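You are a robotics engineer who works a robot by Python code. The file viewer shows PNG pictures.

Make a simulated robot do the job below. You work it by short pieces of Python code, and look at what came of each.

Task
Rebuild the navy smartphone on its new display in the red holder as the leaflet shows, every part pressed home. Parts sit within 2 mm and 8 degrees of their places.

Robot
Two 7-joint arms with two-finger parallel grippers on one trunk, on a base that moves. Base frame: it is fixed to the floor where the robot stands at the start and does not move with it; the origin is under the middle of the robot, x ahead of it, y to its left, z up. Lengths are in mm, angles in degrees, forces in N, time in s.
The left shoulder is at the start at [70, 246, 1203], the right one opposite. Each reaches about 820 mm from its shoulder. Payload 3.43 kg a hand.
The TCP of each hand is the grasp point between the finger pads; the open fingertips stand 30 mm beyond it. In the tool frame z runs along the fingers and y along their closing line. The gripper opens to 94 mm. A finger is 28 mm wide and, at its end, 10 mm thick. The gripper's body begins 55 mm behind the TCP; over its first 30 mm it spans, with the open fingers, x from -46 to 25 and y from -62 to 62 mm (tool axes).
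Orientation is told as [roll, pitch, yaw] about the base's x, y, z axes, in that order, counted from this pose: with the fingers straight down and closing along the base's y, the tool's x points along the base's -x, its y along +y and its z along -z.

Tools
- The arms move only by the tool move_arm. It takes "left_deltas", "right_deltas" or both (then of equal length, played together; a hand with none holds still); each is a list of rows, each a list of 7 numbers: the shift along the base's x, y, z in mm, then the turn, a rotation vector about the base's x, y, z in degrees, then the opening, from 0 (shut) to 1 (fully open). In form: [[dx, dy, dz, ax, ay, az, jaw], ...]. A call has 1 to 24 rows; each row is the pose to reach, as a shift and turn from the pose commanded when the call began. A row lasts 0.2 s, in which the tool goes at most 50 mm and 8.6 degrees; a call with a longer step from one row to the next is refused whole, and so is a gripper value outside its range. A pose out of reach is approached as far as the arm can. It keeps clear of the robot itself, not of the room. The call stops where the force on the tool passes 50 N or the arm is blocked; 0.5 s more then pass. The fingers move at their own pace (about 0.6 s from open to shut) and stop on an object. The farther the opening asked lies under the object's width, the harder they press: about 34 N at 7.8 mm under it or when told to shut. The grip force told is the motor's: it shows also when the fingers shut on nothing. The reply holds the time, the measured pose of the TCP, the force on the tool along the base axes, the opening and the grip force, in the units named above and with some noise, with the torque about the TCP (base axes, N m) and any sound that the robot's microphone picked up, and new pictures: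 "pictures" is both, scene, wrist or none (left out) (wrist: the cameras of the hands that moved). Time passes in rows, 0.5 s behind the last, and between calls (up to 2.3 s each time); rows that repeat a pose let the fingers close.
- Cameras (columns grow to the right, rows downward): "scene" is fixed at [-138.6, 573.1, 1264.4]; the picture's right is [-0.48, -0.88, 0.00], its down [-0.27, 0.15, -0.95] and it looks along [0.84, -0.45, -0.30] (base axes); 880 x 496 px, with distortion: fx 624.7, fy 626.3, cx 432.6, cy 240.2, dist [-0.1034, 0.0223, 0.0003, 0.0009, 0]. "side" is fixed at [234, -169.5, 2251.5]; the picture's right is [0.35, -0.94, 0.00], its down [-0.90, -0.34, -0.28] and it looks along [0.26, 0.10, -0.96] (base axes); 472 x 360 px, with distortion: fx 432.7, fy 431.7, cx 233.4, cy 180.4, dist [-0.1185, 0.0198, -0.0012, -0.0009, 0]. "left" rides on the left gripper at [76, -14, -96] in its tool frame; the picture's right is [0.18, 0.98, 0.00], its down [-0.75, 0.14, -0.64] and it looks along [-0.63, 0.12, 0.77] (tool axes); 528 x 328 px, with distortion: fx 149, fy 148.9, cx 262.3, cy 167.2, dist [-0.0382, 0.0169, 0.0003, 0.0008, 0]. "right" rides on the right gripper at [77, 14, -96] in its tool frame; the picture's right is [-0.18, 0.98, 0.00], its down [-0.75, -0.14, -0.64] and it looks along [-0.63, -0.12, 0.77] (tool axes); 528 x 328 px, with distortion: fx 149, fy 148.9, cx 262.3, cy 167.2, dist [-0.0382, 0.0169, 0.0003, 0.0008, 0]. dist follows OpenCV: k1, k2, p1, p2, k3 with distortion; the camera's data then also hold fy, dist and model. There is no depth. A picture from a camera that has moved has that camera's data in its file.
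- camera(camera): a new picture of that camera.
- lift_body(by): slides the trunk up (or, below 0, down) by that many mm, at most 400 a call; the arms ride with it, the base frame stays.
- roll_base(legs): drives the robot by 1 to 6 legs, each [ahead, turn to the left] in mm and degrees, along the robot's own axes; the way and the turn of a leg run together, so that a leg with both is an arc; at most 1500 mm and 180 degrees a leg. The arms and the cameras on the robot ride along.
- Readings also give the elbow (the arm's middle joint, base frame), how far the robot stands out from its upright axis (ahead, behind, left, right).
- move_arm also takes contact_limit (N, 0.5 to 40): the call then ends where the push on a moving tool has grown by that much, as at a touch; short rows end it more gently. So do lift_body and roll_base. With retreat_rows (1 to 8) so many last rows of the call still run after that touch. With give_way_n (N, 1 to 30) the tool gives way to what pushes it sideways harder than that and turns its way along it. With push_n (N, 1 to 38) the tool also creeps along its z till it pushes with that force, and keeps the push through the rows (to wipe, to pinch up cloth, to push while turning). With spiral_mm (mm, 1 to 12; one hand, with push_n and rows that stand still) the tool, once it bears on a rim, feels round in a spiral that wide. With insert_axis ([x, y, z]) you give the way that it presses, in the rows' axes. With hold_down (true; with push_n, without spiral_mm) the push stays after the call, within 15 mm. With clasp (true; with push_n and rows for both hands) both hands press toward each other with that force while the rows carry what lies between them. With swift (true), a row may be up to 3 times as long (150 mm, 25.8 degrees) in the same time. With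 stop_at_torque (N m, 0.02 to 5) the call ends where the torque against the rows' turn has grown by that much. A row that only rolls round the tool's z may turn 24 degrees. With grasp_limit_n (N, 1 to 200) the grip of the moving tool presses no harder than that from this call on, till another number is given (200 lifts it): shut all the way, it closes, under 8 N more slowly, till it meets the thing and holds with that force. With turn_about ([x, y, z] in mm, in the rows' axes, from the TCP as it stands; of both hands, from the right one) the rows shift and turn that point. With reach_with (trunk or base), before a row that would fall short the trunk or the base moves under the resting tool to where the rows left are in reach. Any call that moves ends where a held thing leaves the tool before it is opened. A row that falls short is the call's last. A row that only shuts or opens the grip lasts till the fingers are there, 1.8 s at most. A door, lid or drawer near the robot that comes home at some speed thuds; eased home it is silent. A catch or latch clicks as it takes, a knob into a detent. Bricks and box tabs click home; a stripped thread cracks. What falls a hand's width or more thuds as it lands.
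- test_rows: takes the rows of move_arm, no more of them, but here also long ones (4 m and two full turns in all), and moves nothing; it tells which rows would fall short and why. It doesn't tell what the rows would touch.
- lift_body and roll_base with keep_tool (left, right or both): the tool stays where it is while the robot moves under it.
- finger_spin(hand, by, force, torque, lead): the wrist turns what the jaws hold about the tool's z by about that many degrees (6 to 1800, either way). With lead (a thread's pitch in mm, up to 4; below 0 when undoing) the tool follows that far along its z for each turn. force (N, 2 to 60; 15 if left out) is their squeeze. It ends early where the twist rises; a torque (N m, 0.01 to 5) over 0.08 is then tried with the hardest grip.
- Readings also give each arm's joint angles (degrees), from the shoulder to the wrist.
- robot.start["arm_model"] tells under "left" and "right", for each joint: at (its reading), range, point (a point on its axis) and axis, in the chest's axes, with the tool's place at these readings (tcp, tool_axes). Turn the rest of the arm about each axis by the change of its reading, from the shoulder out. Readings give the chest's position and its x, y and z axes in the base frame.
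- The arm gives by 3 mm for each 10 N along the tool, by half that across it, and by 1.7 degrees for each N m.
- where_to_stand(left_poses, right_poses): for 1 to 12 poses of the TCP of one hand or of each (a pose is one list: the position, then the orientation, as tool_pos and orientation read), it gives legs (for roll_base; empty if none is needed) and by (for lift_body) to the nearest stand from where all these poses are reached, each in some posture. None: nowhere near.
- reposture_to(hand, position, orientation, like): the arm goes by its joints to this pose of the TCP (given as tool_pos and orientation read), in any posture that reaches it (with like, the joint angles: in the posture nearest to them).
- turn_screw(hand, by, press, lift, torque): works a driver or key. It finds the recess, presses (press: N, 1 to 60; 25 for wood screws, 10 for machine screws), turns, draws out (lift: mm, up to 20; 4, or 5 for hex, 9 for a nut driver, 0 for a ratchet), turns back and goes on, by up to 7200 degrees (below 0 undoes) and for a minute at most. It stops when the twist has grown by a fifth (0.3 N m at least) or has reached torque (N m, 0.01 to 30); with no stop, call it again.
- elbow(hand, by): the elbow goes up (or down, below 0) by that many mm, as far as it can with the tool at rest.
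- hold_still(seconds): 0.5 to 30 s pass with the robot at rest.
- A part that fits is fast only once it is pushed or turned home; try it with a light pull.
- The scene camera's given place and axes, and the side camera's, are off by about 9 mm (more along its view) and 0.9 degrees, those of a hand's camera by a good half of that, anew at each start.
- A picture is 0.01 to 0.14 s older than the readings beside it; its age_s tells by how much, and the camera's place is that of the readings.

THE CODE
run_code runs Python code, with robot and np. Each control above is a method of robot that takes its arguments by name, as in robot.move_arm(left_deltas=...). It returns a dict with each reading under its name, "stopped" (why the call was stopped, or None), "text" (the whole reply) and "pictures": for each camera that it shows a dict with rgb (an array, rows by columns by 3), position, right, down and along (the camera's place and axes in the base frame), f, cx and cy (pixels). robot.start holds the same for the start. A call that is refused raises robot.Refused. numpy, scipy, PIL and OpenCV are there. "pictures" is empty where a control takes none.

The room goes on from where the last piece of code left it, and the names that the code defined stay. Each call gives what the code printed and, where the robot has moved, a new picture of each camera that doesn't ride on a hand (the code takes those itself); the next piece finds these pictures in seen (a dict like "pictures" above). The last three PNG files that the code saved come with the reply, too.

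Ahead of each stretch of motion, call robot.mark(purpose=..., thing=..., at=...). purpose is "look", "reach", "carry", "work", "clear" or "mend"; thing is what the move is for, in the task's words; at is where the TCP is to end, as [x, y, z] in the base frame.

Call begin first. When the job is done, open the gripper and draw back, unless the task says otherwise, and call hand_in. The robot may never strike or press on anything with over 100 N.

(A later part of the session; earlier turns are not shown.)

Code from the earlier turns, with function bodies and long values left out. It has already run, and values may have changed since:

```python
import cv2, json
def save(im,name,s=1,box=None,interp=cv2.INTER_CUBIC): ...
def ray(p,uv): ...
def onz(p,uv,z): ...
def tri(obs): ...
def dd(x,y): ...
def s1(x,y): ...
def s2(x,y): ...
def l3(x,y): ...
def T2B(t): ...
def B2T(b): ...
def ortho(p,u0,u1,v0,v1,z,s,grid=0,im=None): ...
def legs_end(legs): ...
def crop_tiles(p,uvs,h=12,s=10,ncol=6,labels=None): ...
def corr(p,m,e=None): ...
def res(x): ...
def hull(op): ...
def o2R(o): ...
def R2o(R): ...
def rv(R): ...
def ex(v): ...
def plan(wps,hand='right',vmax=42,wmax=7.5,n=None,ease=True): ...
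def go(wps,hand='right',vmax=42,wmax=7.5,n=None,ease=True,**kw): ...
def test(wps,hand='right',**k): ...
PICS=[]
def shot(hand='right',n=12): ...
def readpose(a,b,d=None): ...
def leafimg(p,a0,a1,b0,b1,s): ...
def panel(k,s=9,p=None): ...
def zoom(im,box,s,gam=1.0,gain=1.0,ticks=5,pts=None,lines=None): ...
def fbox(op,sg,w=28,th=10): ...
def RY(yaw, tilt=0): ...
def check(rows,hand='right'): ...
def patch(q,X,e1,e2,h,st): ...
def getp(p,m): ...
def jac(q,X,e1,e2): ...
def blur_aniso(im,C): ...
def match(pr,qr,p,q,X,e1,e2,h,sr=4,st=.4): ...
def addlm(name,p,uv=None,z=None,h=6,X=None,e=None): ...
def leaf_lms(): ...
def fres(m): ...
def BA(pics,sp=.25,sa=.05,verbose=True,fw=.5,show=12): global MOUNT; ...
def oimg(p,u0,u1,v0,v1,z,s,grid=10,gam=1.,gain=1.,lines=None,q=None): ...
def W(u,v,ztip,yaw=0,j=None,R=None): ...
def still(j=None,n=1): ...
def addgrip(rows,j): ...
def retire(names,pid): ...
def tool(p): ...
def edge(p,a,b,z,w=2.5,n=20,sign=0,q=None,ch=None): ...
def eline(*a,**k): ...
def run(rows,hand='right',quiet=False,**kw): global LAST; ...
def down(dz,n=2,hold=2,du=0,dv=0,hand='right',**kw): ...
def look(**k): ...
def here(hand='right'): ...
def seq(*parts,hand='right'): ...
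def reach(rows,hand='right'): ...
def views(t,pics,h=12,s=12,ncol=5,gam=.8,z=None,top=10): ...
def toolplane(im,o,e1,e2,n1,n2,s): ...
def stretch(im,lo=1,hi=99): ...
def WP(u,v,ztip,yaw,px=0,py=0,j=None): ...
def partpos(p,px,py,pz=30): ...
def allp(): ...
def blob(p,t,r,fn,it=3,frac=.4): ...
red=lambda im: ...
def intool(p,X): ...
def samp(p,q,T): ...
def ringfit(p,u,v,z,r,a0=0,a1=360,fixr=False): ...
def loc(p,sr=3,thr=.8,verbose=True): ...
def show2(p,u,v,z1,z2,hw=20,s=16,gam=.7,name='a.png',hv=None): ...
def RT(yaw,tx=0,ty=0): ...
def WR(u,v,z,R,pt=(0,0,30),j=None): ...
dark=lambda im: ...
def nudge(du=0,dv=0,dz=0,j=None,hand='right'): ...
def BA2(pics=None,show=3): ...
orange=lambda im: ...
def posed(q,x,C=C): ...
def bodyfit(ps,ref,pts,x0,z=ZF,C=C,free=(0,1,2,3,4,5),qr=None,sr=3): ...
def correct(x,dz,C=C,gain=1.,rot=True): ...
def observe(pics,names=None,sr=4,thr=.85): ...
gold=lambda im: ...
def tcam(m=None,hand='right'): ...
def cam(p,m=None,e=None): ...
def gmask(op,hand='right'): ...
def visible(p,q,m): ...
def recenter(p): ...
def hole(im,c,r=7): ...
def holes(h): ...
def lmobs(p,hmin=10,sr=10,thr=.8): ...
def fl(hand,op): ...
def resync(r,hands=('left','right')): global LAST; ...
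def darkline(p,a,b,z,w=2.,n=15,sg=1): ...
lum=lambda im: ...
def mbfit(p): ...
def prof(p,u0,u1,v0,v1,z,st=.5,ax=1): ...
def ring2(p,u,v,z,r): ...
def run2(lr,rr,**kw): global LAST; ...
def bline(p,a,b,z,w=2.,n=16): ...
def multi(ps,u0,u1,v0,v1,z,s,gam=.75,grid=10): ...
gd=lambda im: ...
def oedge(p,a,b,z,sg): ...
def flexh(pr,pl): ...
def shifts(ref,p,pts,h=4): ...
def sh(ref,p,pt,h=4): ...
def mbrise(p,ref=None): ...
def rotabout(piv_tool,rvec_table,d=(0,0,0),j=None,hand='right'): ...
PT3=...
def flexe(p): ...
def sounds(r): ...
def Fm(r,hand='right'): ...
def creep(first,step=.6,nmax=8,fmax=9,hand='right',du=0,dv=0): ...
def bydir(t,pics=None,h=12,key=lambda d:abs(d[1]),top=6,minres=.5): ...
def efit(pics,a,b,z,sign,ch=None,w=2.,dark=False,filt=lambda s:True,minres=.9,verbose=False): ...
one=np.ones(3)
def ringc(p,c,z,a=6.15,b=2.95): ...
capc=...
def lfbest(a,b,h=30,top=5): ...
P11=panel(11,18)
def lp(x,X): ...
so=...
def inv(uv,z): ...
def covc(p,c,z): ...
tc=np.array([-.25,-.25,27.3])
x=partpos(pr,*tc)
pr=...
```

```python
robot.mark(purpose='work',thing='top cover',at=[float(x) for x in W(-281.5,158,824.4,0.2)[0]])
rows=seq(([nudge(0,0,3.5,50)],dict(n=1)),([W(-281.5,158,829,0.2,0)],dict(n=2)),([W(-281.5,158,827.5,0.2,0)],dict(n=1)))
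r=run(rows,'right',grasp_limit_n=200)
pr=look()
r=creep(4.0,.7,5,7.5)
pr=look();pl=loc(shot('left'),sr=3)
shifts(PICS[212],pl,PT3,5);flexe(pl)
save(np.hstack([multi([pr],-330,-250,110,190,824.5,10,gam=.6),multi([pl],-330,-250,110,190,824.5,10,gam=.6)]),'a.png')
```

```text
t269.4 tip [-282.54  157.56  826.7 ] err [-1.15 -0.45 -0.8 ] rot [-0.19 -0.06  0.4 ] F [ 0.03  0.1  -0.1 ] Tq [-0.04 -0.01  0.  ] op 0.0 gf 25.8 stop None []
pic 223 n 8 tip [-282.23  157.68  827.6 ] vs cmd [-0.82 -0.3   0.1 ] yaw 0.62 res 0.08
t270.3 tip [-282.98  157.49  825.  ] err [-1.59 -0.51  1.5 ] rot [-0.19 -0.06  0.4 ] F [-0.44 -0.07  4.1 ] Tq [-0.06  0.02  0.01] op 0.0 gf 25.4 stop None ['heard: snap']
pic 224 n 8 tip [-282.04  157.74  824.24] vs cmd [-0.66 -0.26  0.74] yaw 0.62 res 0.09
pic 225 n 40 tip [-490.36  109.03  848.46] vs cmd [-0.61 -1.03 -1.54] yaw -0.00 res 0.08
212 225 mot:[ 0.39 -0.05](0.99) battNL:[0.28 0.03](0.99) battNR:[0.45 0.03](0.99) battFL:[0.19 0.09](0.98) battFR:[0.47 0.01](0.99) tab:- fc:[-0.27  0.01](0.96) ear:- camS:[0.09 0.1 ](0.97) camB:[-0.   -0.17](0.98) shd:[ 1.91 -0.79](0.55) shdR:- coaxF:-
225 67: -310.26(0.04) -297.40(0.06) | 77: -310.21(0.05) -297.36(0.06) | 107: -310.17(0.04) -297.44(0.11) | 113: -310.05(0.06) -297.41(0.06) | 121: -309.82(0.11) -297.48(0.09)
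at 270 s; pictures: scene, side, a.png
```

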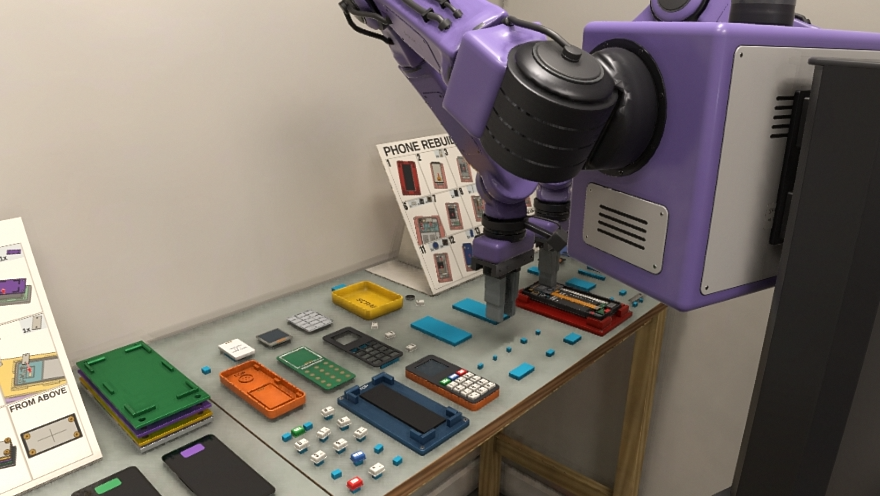

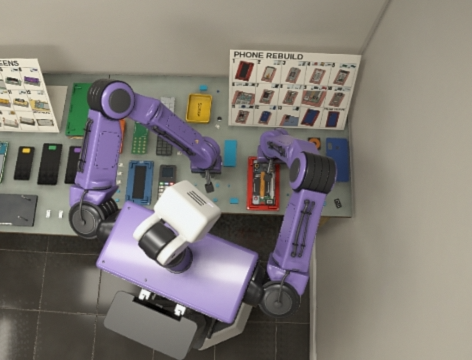

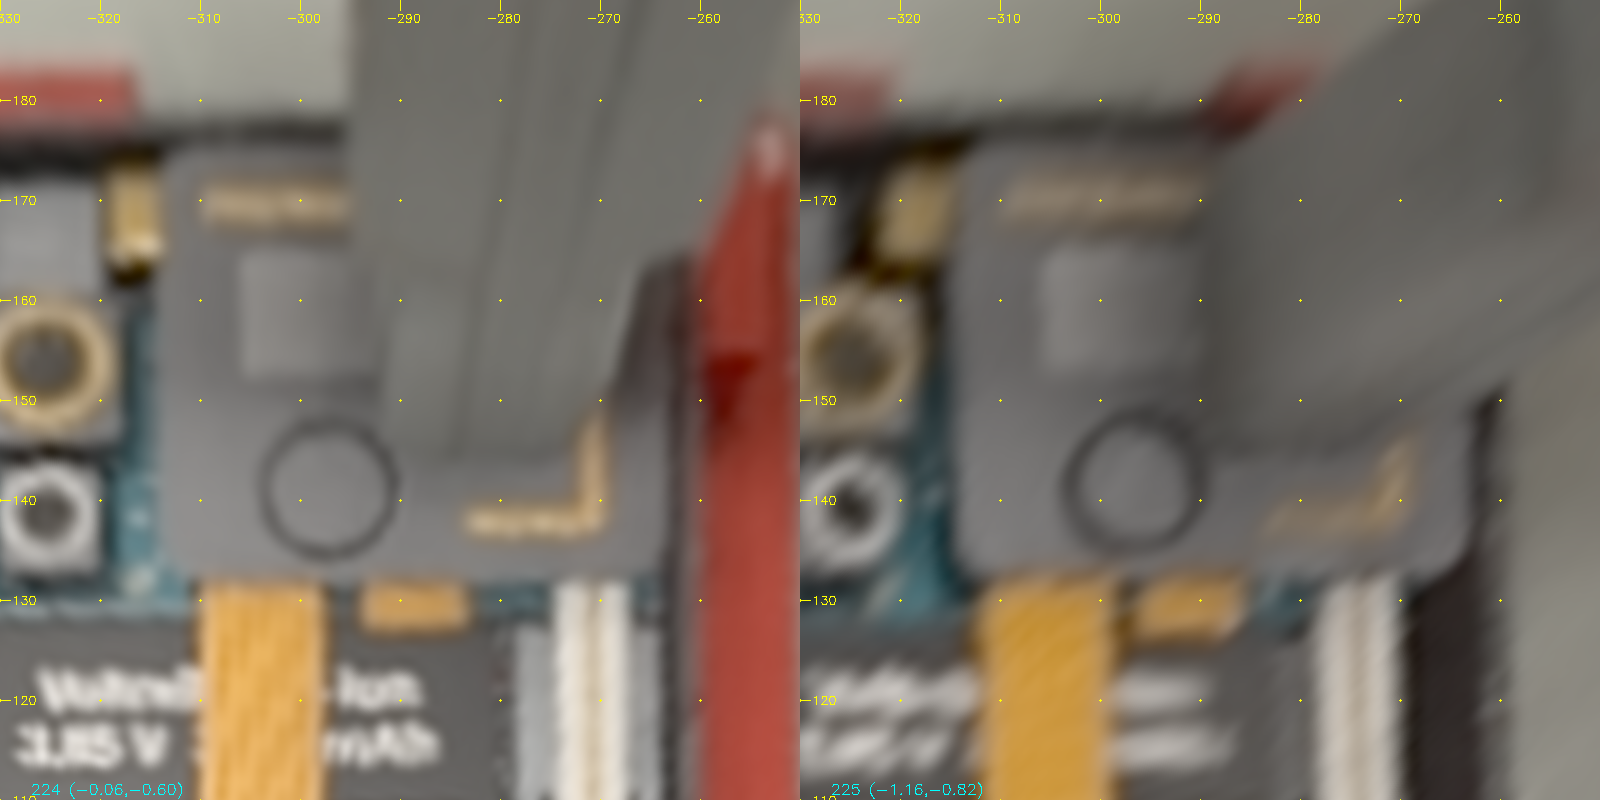

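```python
def lfrect(img,x,u0,u1,v0,v1,z,s,off=(50,350)):
    uu,vv=np.meshgrid(u0+(np.arange(int((u1-u0)*s))+.5)/s,v1-(np.arange(int((v1-v0)*s))+.5)/s)
    m=lp(x,np.c_[uu.ravel()+300,vv.ravel()-97,np.full(uu.size,z-820.)]).reshape(uu.shape+(2,))+off
    t=cv2.remap(img.astype(np.float32),m[...,0].astype(np.float32),m[...,1].astype(np.float32),cv2.INTER_CUBIC);t=np.ascontiguousarray(np.clip(255*(np.clip(t,0,255)/255)**.75,0,255).astype(np.uint8))
    for u in np.arange(np.ceil(u0/5)*5,u1,5):
        for v in np.arange(np.ceil(v0/5)*5,v1,5): cv2.circle(t,(int((u-u0)*s),int((v1-v)*s)),1,(255,255,0),-1)
        if u%10==0: cv2.putText(t,'%d'%u,(int((u-u0)*s)-16,14),0,.4,(255,255,0),1)
    for v in np.arange(np.ceil(v0/10)*10,v1,10): cv2.putText(t,'%d'%v,(2,int((v1-v)*s)+4),0,.4,(255,255,0),1)
    return t
XL=so.x.copy()
a=lfrect(P11,XL,-340,-255,10,70,823.5,9);b=oimg(PICS[224],-340,-255,10,70,823.5,9,5,.75)
c=oimg(PICS[192],-340,-255,10,70,823.5,9,5,.75);d=oimg(PICS[202],-340,-255,10,70,823.5,9,5,.75)
save(np.vstack([np.hstack([a,b]),np.hstack([c,d])]),'a.png')
RP=[p for p in PICS if p['cam']=='right' and p['id']>=39]
print('R',efit(RP,(-151,26),(-151,33),805.4,-1,one,2,filt=lambda s:s<0))
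print('L',efit(RP,(-197.3,26),(-197.3,33),805.4,1,one,2,filt=lambda s:s>-.3))
print('F',efit(RP,(-160,34.6),(-192,34.6),805.4,-1,one,2,filt=lambda s:s<0))
print('N',efit(RP,(-160,24.6),(-192,24.6),805.4,1,one,2))
save(np.vstack([multi([PICS[194],PICS[202]],-205,-143,12,45,805.4,12,gam=.9,grid=5),multi([PICS[180],PICS[190]],-205,-143,12,45,805.4,12,gam=.9,grid=5)]),'b.png')
```

```text
R {'pos': np.float64(-150.79), 'z': np.float64(805.65), 'n': 40, 'srange': [-1.16, -0.24], 'res': np.float64(0.11), 'ang': np.float64(-3.5)}
L {'pos': np.float64(-197.47), 'z': np.float64(805.24), 'n': 7, 'srange': [-0.25, 0.1], 'res': np.float64(0.1), 'ang': np.float64(2.1)}
F {'pos': np.float64(34.71), 'z': np.float64(804.11), 'n': 32, 'srange': [-0.47, -0.11], 'res': np.float64(0.04), 'ang': np.float64(0.82)}
N {'pos': np.float64(24.76), 'z': np.float64(804.94), 'n': 38, 'srange': [-0.4, 0.49], 'res': np.float64(0.05), 'ang': np.float64(0.68)}
at 270 s; pictures: a.png, b.png
```

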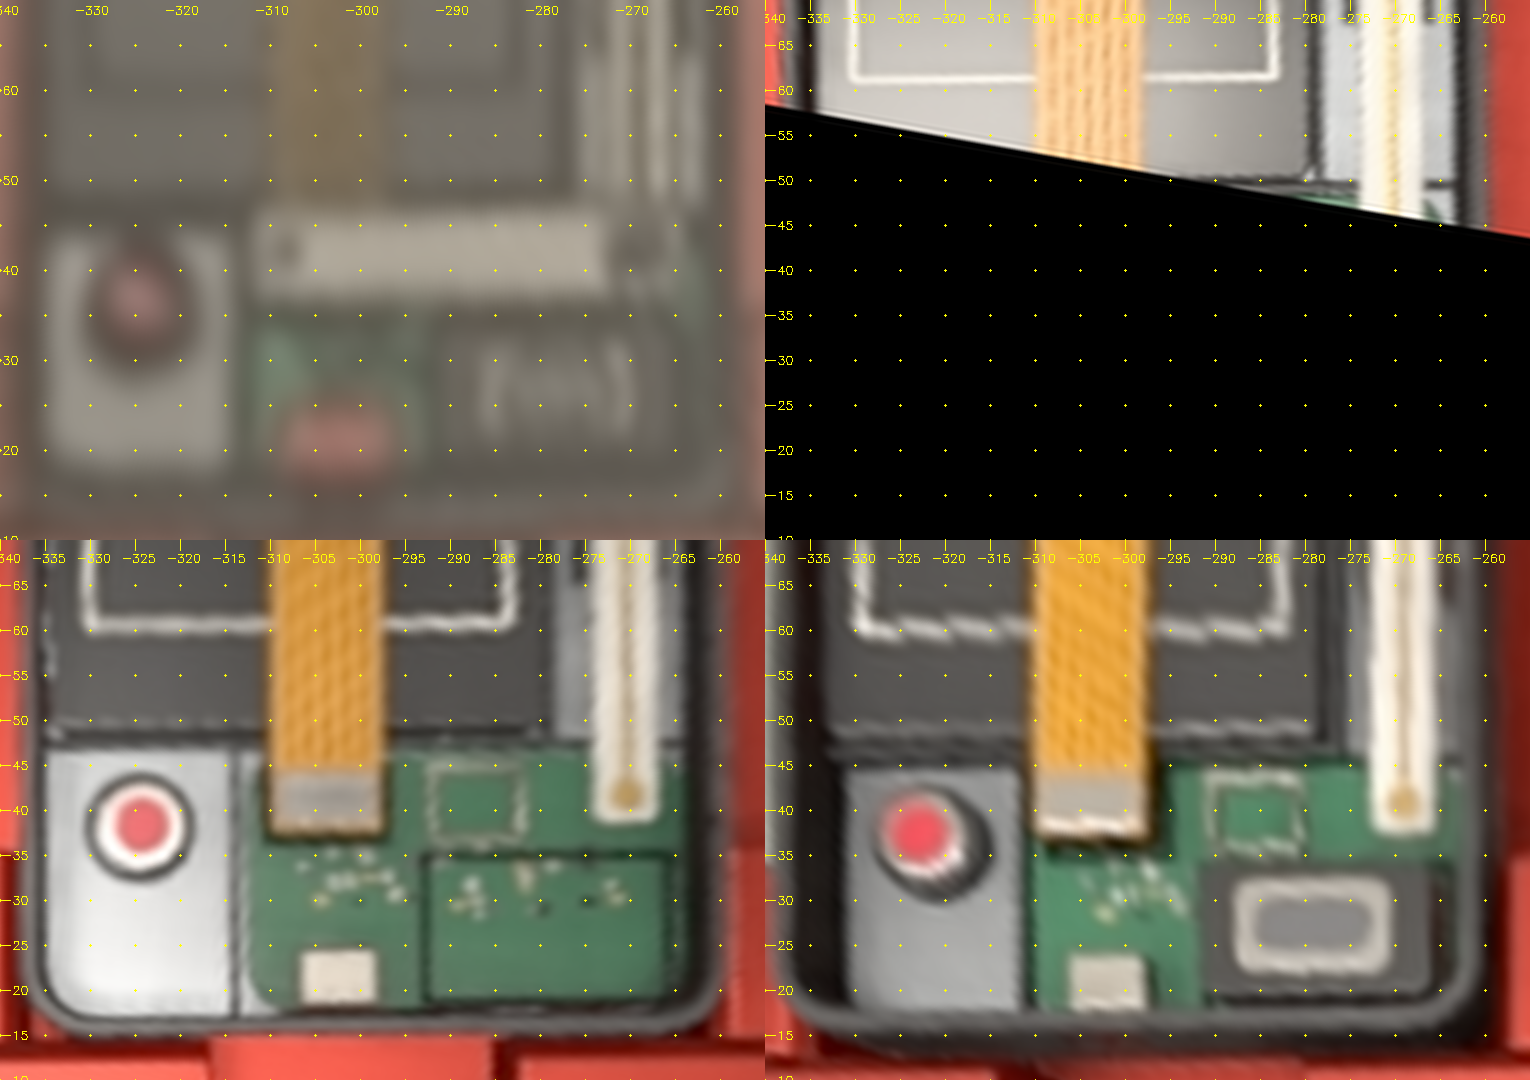

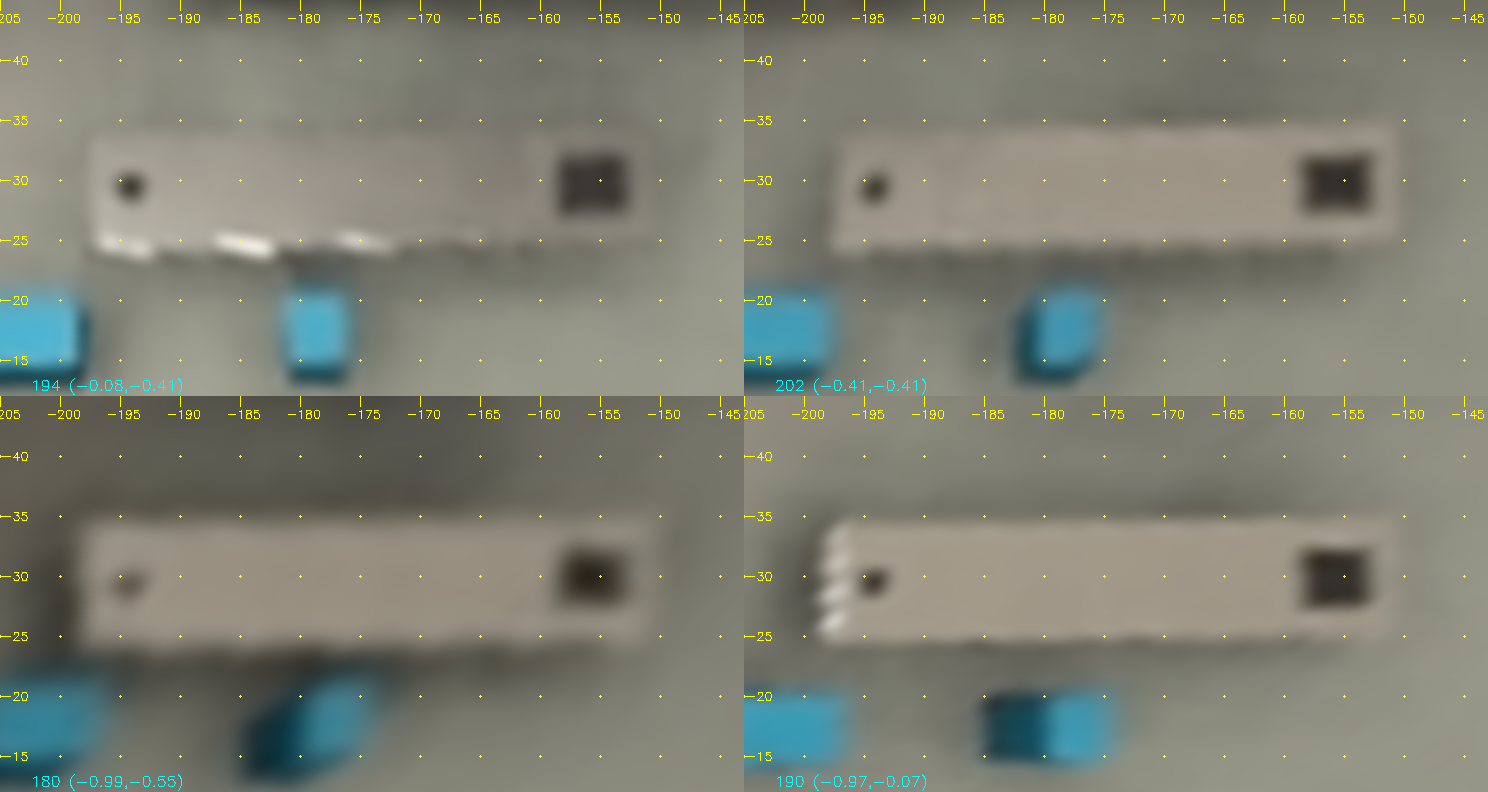

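```python
robot.mark(purpose='reach',thing='metal bracket',at=[float(x) for x in W(-174.4,36.4,803,0.4)[0]])
rows=seq(([nudge(0,0,11)],dict(n=1)),([W(-262,138,840,0.2,15),W(-182,45,832,0.3,52),W(-174.4,36.6,820,0.3,52)],dict(n=6)),([W(-174.4,36.6,808,0.3,52)],dict(n=1)))
if reach(rows):
    r=run(rows,'right')
    retire(['brk','brkL'],226)
    pr=look();pl=loc(shot('left'),sr=3)
    save(multi([pr],-220,-135,5,65,805.4,12,gam=.7,grid=5),'a.png')
    save(multi([pl],-345,-255,10,180,824.3,6),'b.png')
```

```text
8 every row is in reach
t272.3 tip [-173.93   37.27  808.2 ] err [0.63 0.72 0.2 ] rot [0.25 0.19 0.4 ] F [-0.32 -0.    0.  ] Tq [-0.01  0.01  0.03] op 52.0 gf 0.0 stop None []
pic 226 n 8 tip [-174.77   37.1   808.34] vs cmd [-0.22  0.62  0.33] yaw 0.61 res 0.15
pic 227 n 40 tip [-490.16  109.53  848.31] vs cmd [-0.41 -0.5  -1.69] yaw -0.00 res 0.07
at 272 s; pictures: scene, side, a.png, b.png
```

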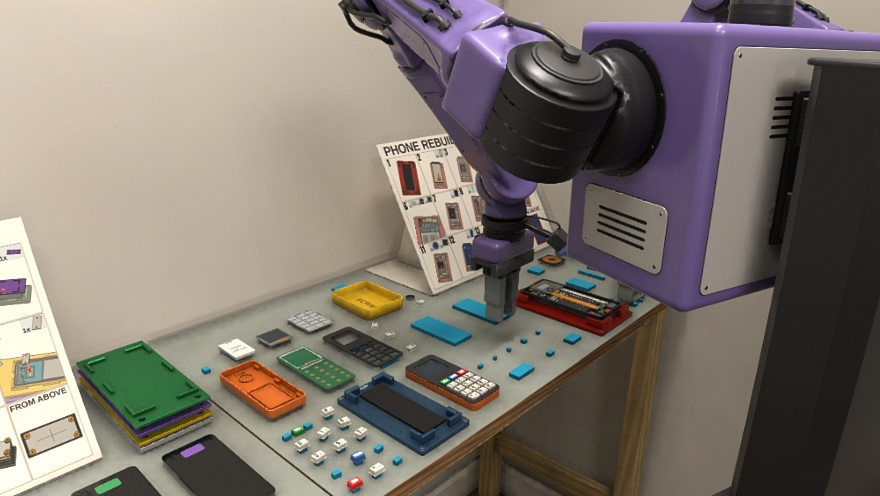

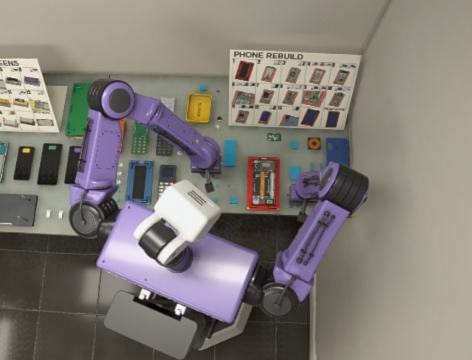

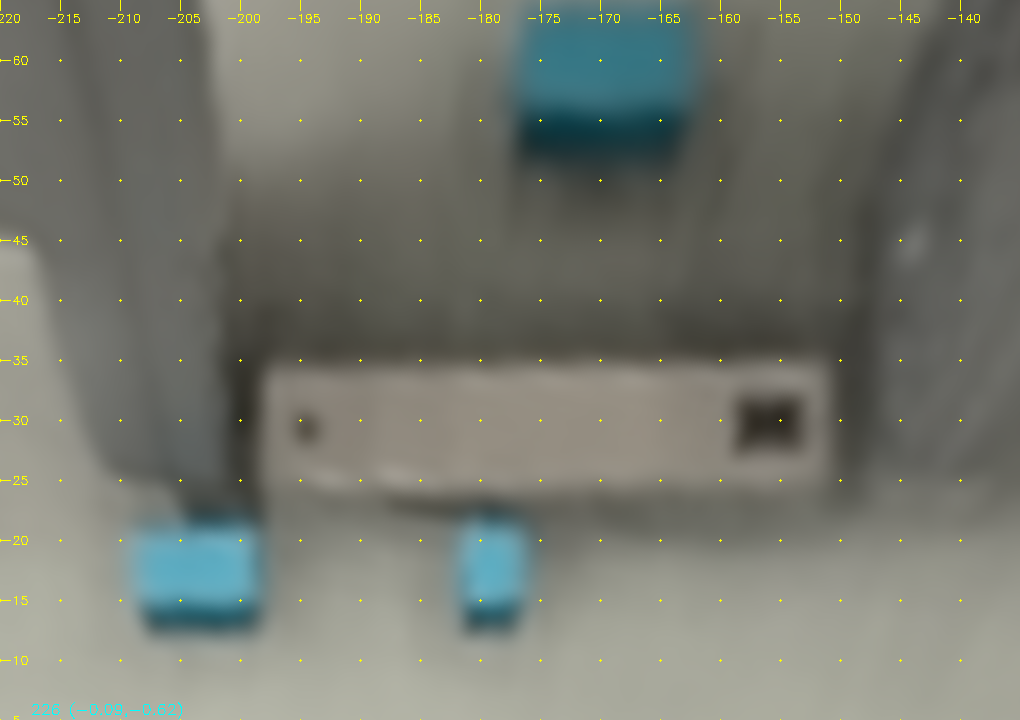

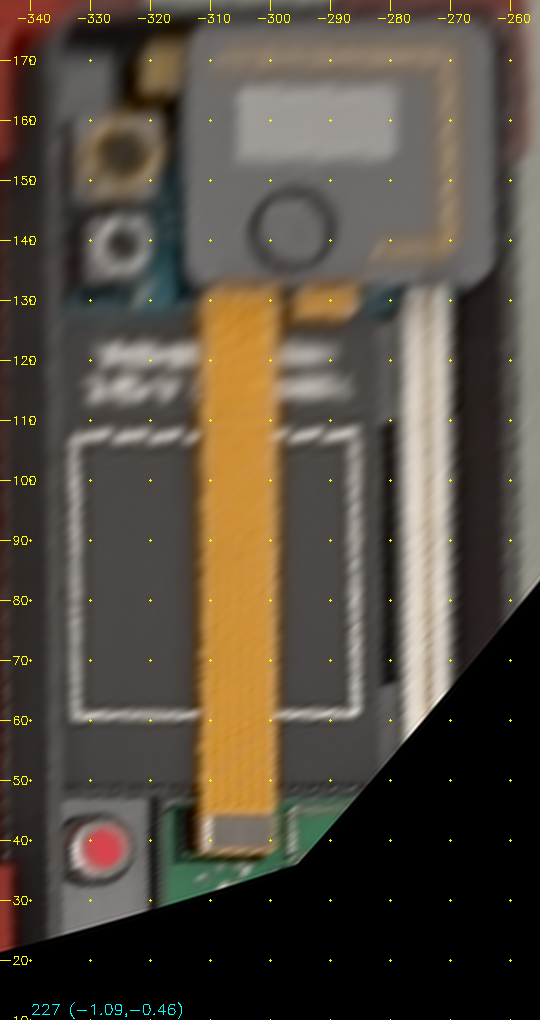

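```python
rows=seq(([nudge(0,-.3,-5.4,50)],dict(n=2)),('grip',40))
r=run(rows,'right',grasp_limit_n=10)
pr=look()
def brc(p,c,z):
    u,v=c;dk=lambda im:-im.mean(-1)
    a=B2T(onz(cam(p),blob(p,(u-19.95,v-.25,z),2.3,dk),z)).reshape(3);b=B2T(onz(cam(p),blob(p,(u+18.5,v+.2,z),4.2,dk),z)).reshape(3)
    return np.r_[(a[0]+b[0])/2+.72,(a[1]+b[1])/2,z].round(2),round(np.degrees(np.arctan2(b[1]-a[1],b[0]-a[0])),2),round(b[0]-a[0],2)
for p in (PICS[194],PICS[202],PICS[226],pr): print(brc(p,(-174.3,29.6),805.3))
bc=intool(pr,T2B(brc(pr,(-174.3,29.6),805.3)[0]));print(bc)
save(multi([pr],-220,-135,5,65,805.4,12,gam=.7,grid=5),'a.png')
```

```text
t273.7 tip [-173.96   36.41  803.3 ] err [0.54 0.11 0.7 ] rot [0.19 0.06 0.3 ] F [-0.06 -0.51 -0.5 ] Tq [ 0.03  0.02 -0.06] op 46.4 gf 9.3 stop None []
pic 228 n 9 tip [-174.36   36.24  803.13] vs cmd [ 0.12 -0.05  0.53] yaw 0.54 res 0.23
(array([-174.12,   29.57,  805.3 ]), np.float64(0.33), np.float64(38.51))
(array([-174.05,   29.54,  805.3 ]), np.float64(0.67), np.float64(38.5))
(array([-174.42,   29.58,  805.3 ]), np.float64(0.66), np.float64(38.62))
(array([-173.97,   29.71,  805.3 ]), np.float64(0.52), np.float64(39.38))
[ 6.54 -0.32 27.83]
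at 274 s; pictures: scene, side, a.png
```

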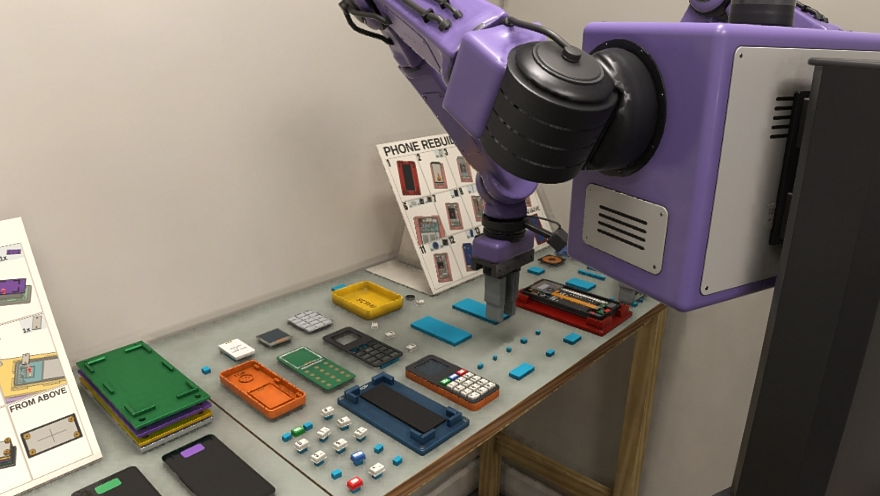

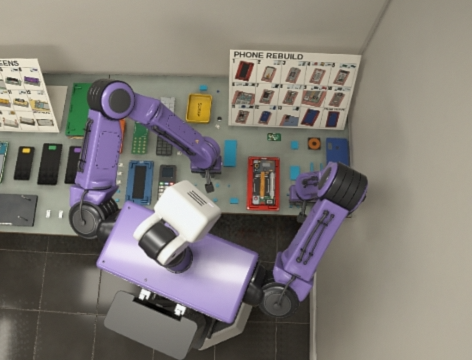

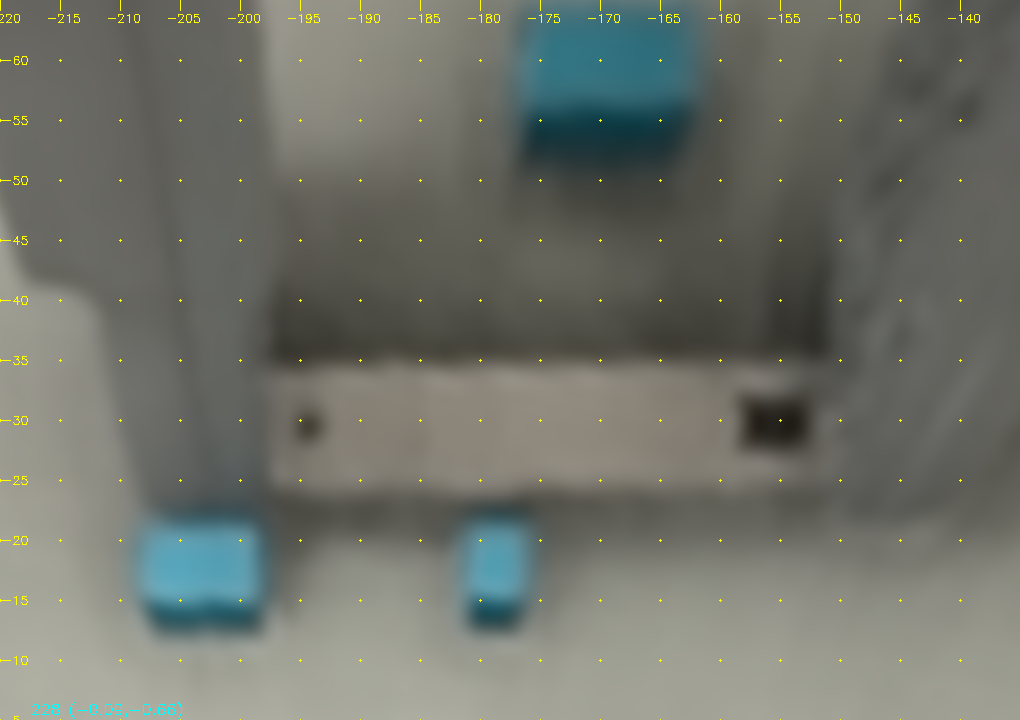

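```python
bc=np.array([6.55,-.3,27.83])
robot.mark(purpose='carry',thing='metal bracket',at=[float(x) for x in WP(-288,41.05,826,0,*bc[:2])[0]])
rows=seq(([nudge(0,0,14)],dict(n=1)),([W(-195,38,837,0.1),WP(-280,40,837,-0.05,*bc[:2]),WP(-287.5,40.8,833,-0.05,*bc[:2])],dict(n=5)),([WP(-287.5,40.8,826.5,-0.05,*bc[:2])],dict(n=2)))
if reach(rows):
    r=run(rows,'right')
    pr=look();x=partpos(pr,*bc);print(x,brc(pr,x[:2],x[2]))
    pl=loc(shot('left'),sr=3)
    save(multi([pr],-330,-250,10,70,x[2],12,gam=.6,grid=5),'a.png')
```

```text
8 every row is in reach
t275.8 tip [-287.32   47.83  827.3 ] err [0.48 0.37 0.8 ] rot [ 0.06 -0.19 -0.05] F [-0.32  0.31  0.  ] Tq [-0.03 -0.   -0.01] op 46.6 gf 8.6 stop None []
pic 229 n 13 tip [-288.09   48.13  826.71] vs cmd [-0.25  0.72  0.21] yaw 0.06 res 0.13
[-287.78   41.58  828.86] (array([-287.72,   41.56,  828.86]), np.float64(0.29), np.float64(39.58))
pic 230 n 39 tip [-490.28  109.27  848.34] vs cmd [-0.5  -0.81 -1.66] yaw 0.00 res 0.06
at 276 s; pictures: scene, side, a.png
```

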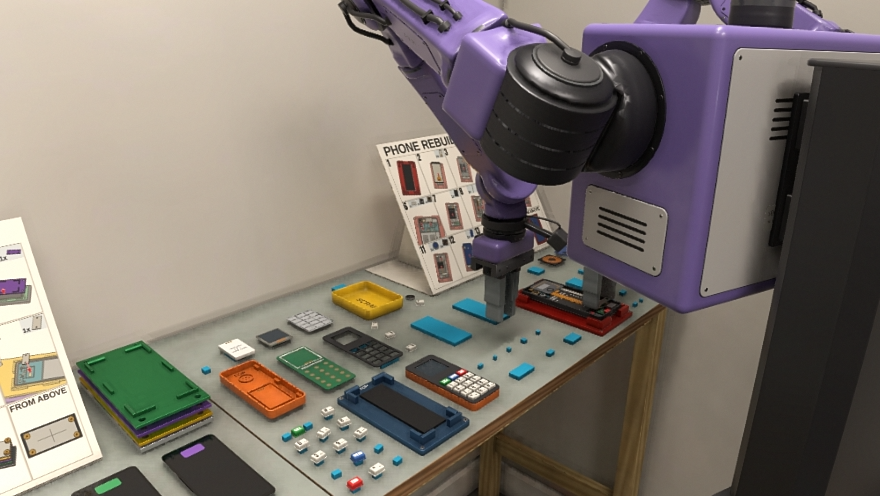

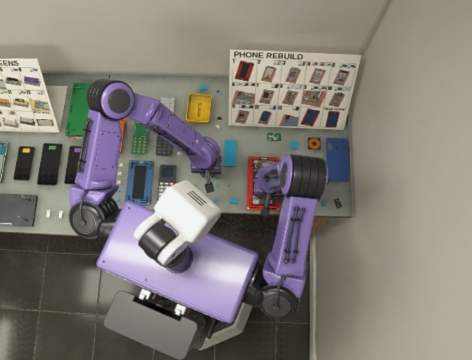

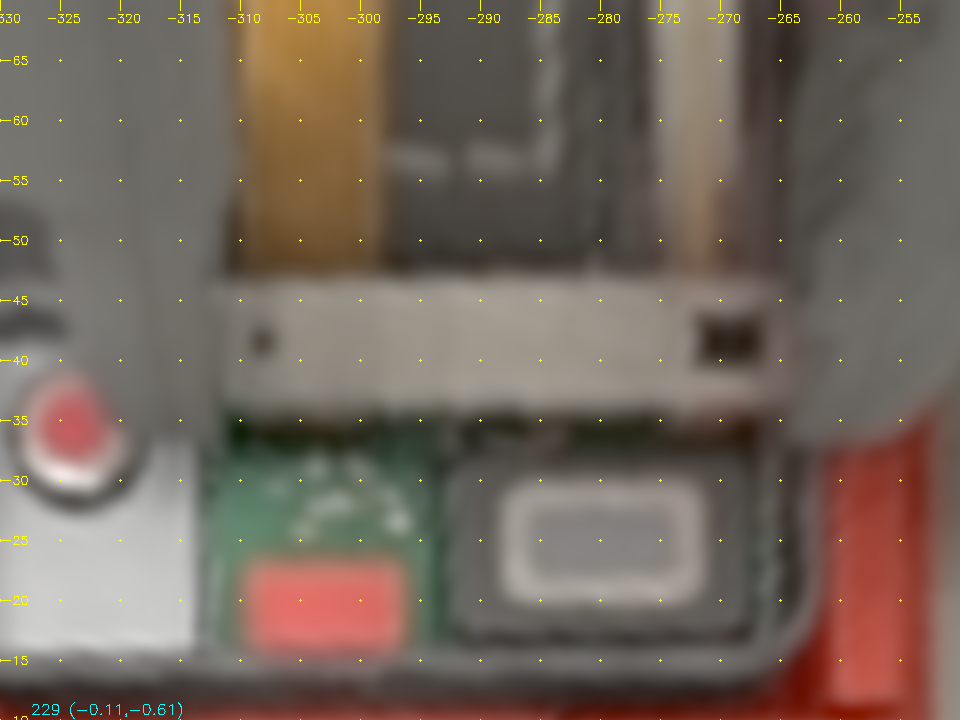

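```python
print(ringc(pr,(-278.3,27.1),823.8),capc(pr,(-302.4,21.3),823.5))
r=run(seq(([nudge(-.15,-.3,-.6)],dict(n=1))),'right')
pr=look();x=partpos(pr,*bc);print(x,brc(pr,x[:2],x[2]),ringc(pr,(-278.3,27.1),823.8))
```

```text
(array([-278.81,   27.27,  823.8 ]), np.float64(0.034999999999999976)) [([-302.4, 18.15], 0.13), ([-302.4, 25.32], 1.2), ([-309.41, 21.3], 2.4), ([-296.16, 21.3], -0.17)]
t276.1 tip [-287.09   47.54  827.2 ] err [0.85 0.39 1.3 ] rot [ 0.06 -0.19 -0.05] F [-0.1   0.35  0.8 ] Tq [-0.02  0.05  0.03] op 46.6 gf 9.0 stop None []
pic 231 n 13 tip [-287.89   47.79  826.64] vs cmd [0.12 0.68 0.74] yaw 0.07 res 0.06
[-287.58   41.24  828.79] (array([-287.54,   41.21,  828.79]), np.float64(0.3), np.float64(39.62)) (array([-278.79,   27.18,  823.8 ]), np.float64(0.55))
at 276 s; pictures: scene, side
```

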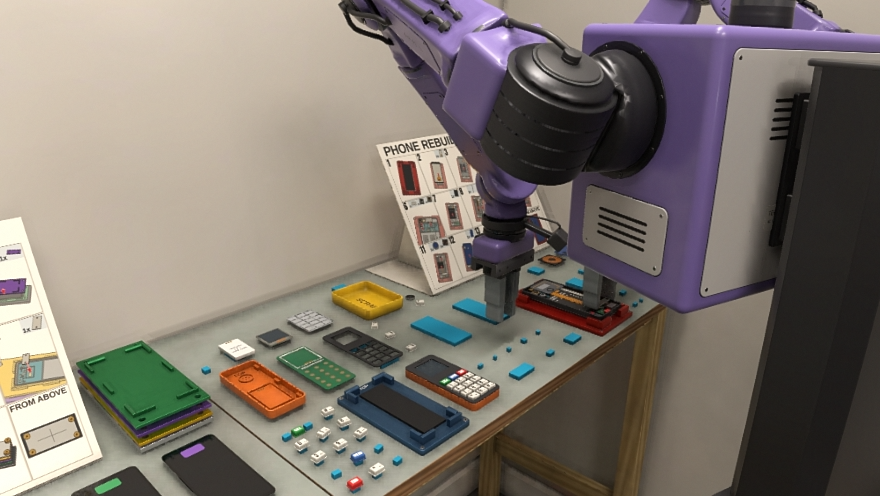

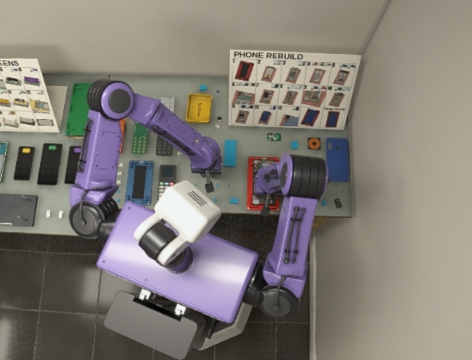

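```python
r=run(seq(([nudge(-.4,-.05,-.2)],dict(n=1))),'right')
pr=look();x=partpos(pr,*bc);k=ringc(pr,(-278.5,27.1),823.8)[0];d=x[:2]-k[:2]-[-288+278.35,41.05-27.05];print(x,k,d)
if abs(d).max()<.4:
    r=run(seq(('grip',51)),'right')
    pr=look();pl=loc(shot('left'),sr=3)
    for z in (824.3,825.3,826.3): print(brc(pr,(-288.3,41.2),z))
    save(np.hstack([multi([pr],-330,-250,10,70,825.3,10,gam=.6,grid=5),multi([pl],-330,-250,10,70,825.3,10,gam=.6,grid=5)]),'a.png')
```

```text
t276.7 tip [-287.87   46.43  825.9 ] err [ 0.47 -0.67  0.2 ] rot [ 0.06 -0.19 -0.05] F [ 0.57 -0.19  1.  ] Tq [ 0.03 -0.07  0.03] op 46.6 gf 8.6 stop None []
pic 232 n 12 tip [-288.46   47.47  825.8 ] vs cmd [-0.07  0.4   0.1 ] yaw 0.10 res 0.06
[-288.15   40.91  827.96] [-278.81   27.19  823.8 ] [ 0.31 -0.28]
t277.3 tip [-287.97   46.46  825.9 ] err [ 0.37 -0.64  0.2 ] rot [ 0.06 -0.19 -0.05] F [-0.37  0.02  0.47] Tq [-0.02  0.01 -0.01] op 51.4 gf 0.1 stop None []
pic 233 n 12 tip [-288.52   47.49  825.82] vs cmd [-0.15  0.44  0.12] yaw 0.10 res 0.08
pic 234 n 39 tip [-490.21  109.23  848.34] vs cmd [-0.42 -0.86 -1.66] yaw 0.01 res 0.07
(array([-288.18,   42.74,  824.3 ]), np.float64(-0.47), np.float64(39.23))
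(array([-288.3 ,   42.12,  825.3 ]), np.float64(-0.47), np.float64(38.94))
(array([-288.42,   41.5 ,  826.3 ]), np.float64(-0.47), np.float64(38.64))
at 277 s; pictures: scene, side, a.png
```

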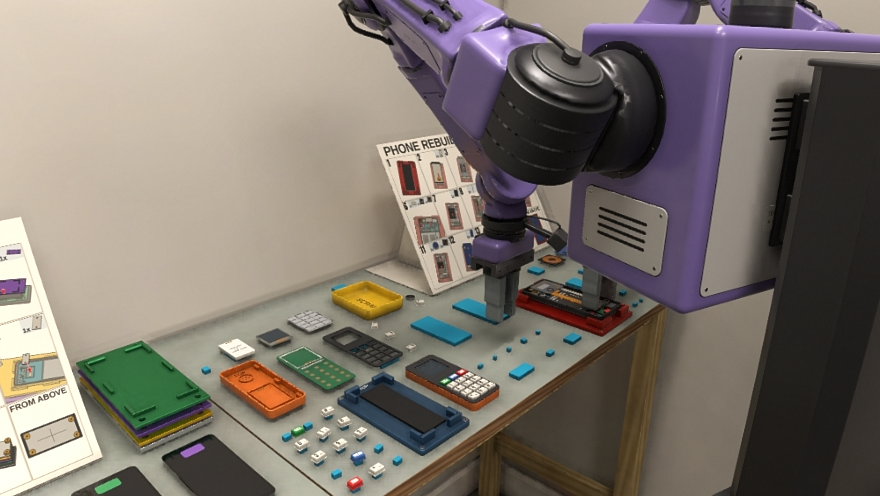

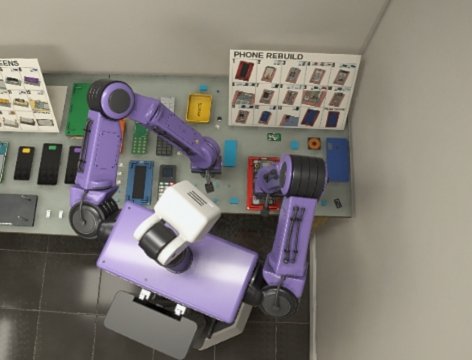

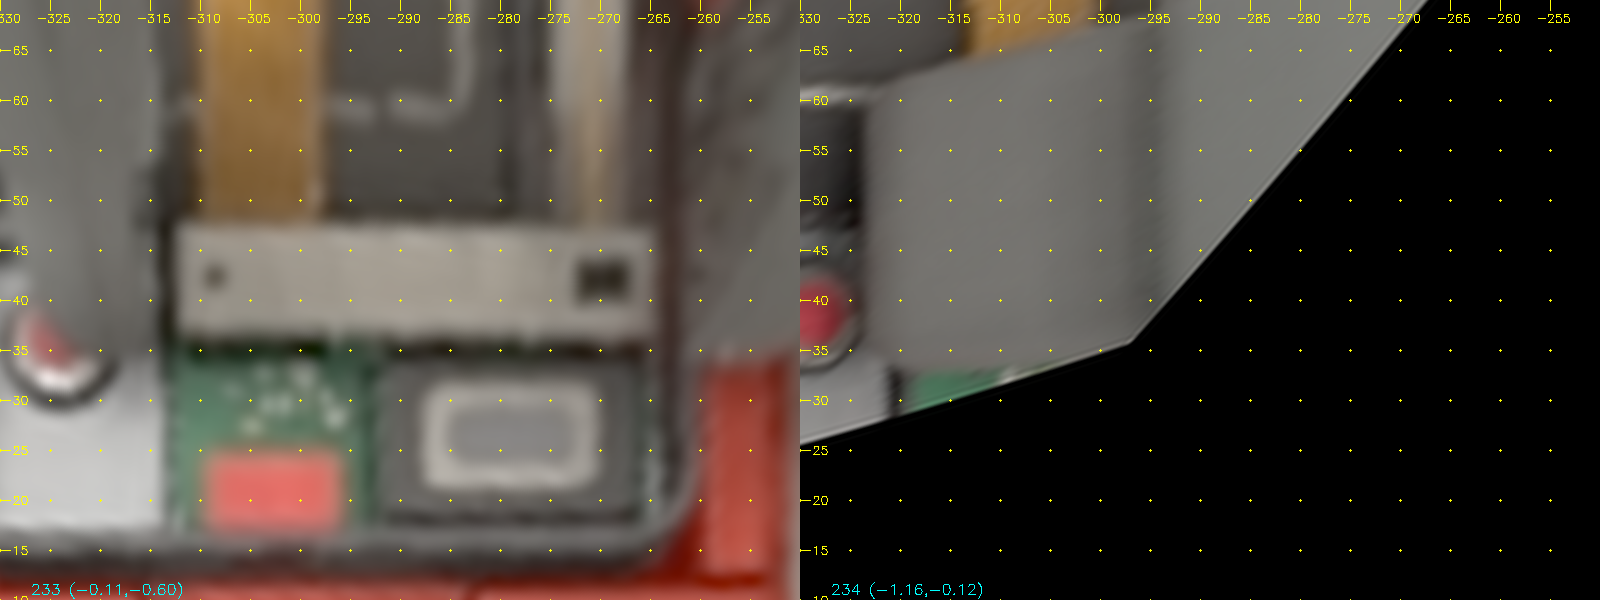

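```python
robot.mark(purpose='work',thing='metal bracket',at=[float(x) for x in W(-286.7,48,824.2,0)[0]])
rows=seq(([nudge(0,0,4,48)],dict(n=1)),([W(-286.5,48,830,0,0)],dict(n=2)),([W(-286.5,48,828.3,0,0)],dict(n=1)))
r=run(rows,'right',grasp_limit_n=200)
pr=look();pl=loc(shot('left'),sr=3)
dk=lambda im:-im.mean(-1)
save(np.hstack([multi([pr],-330,-250,10,70,825.8,10,gam=.6,grid=5),multi([pl],-330,-250,10,70,825.8,10,gam=.6,grid=5)]),'a.png')
o=[(cam(p),blob(p,(-308.3,41.7,825.8),2.3,dk)) for p in (pr,pl)];X,e=tri(o);print(B2T(X),e)
```

```text
t278.4 tip [-286.     48.42  829.1 ] err [0.44 0.36 0.8 ] rot [-0.06 -0.13 -0.1 ] F [-1.05  0.97  0.1 ] Tq [ 0.03 -0.02 -0.02] op 0.0 gf 25.2 stop None []
pic 235 n 11 tip [-286.53   48.27  828.74] vs cmd [-0.01  0.21  0.44] yaw 0.09 res 0.07
pic 236 n 39 tip [-490.16  109.26  848.36] vs cmd [-0.37 -0.82 -1.64] yaw 0.01 res 0.07
[-308.28   42.16  825.43] [array([-0.,  0.]), array([ 0., -0.])]
at 278 s; pictures: scene, side, a.png
```

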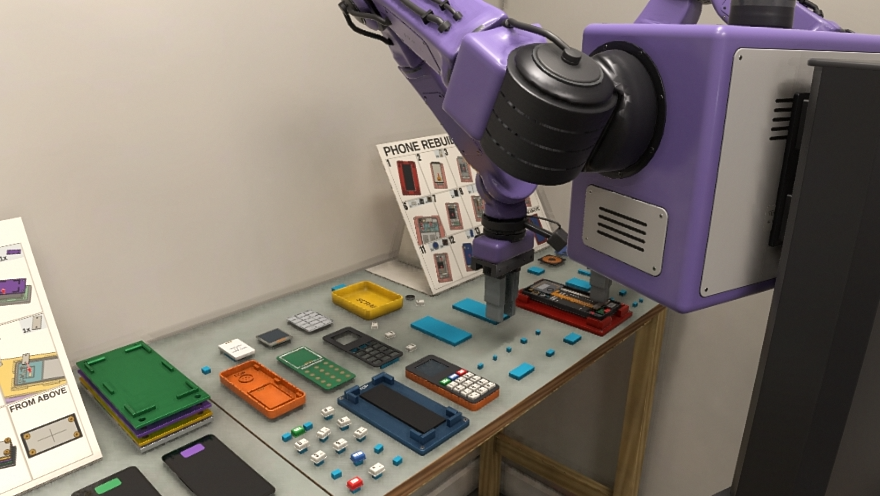

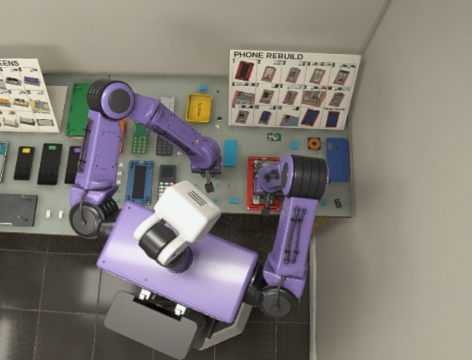

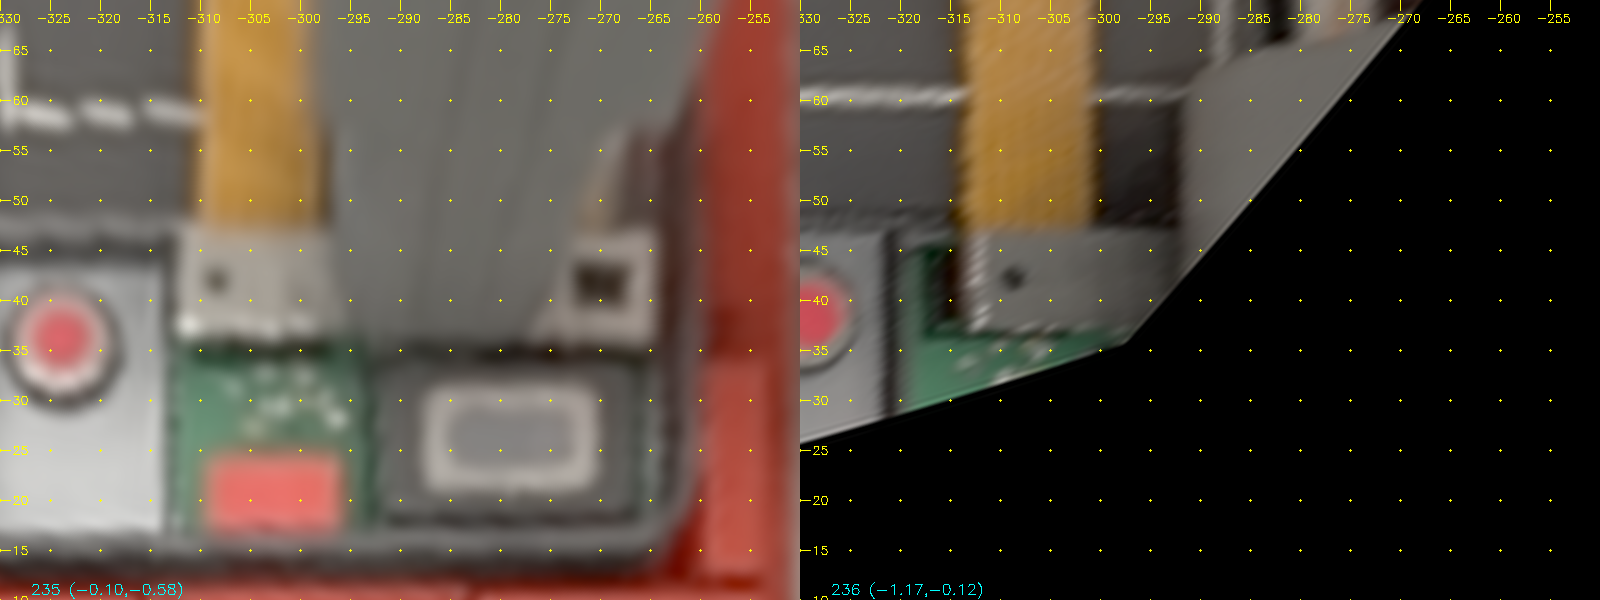

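```python
r=creep(5.0,.7,5,7,dv=-.2)
pr=look();pl=loc(shot('left'),sr=3)
save(np.hstack([multi([pr],-330,-250,10,70,824.2,10,gam=.6,grid=5),multi([pl],-330,-250,10,70,824.2,10,gam=.6,grid=5)]),'a.png')
o=[(cam(p),blob(p,(-308.3,41.7,824.3),2.3,dk)) for p in (pr,pl)];X,e=tri(o);print(B2T(X),e)
shifts(PICS[227],pl,PT3,5);flexe(pl)
```

```text
t279.1 tip [-286.82   47.26  824.  ] err [-0.37 -0.64  0.7 ] rot [-0.03 -0.22 -0.1 ] F [0.53 0.35 2.  ] Tq [-0.03 -0.    0.02] op 0.0 gf 25.4 stop None ['heard: snap']
pic 237 n 12 tip [-286.79   47.94  824.24] vs cmd [-0.28  0.05  0.94] yaw 0.09 res 0.10
pic 238 n 39 tip [-490.23  109.08  848.56] vs cmd [-0.45 -1.01 -1.44] yaw 0.01 res 0.06
[-308.16   41.81  824.21] [array([-0.,  0.]), array([ 0., -0.])]
227 238 mot:[-0.14  0.01](0.98) battNL:[-0.16 -0.  ](0.99) battNR:[-0.46  0.02](0.49) battFL:[-0.19 -0.28](0.98) battFR:[-0.19 -0.16](0.96) tab:[-0.31 -0.04](0.99) fc:[-0.22 -0.13](1.00) ear:[ 0.06 -0.14](1.00) camS:[-0.21 -0.16](0.99) camB:[-0.07 -0.19](1.00) shd:[-0.06 -0.08](0.99) shdR:[-0.11 -0.14](1.00) coaxF:[-0.31 -0.05](0.99)
238 67: -310.51(0.12) -297.70(0.10) | 77: -310.35(0.04) -297.63(0.06) | 107: -310.12(0.10) -297.53(0.07) | 113: -310.17(0.08) -297.51(0.03) | 121: -310.05(0.10) -297.57(0.09)
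at 279 s; pictures: scene, side, a.png
```

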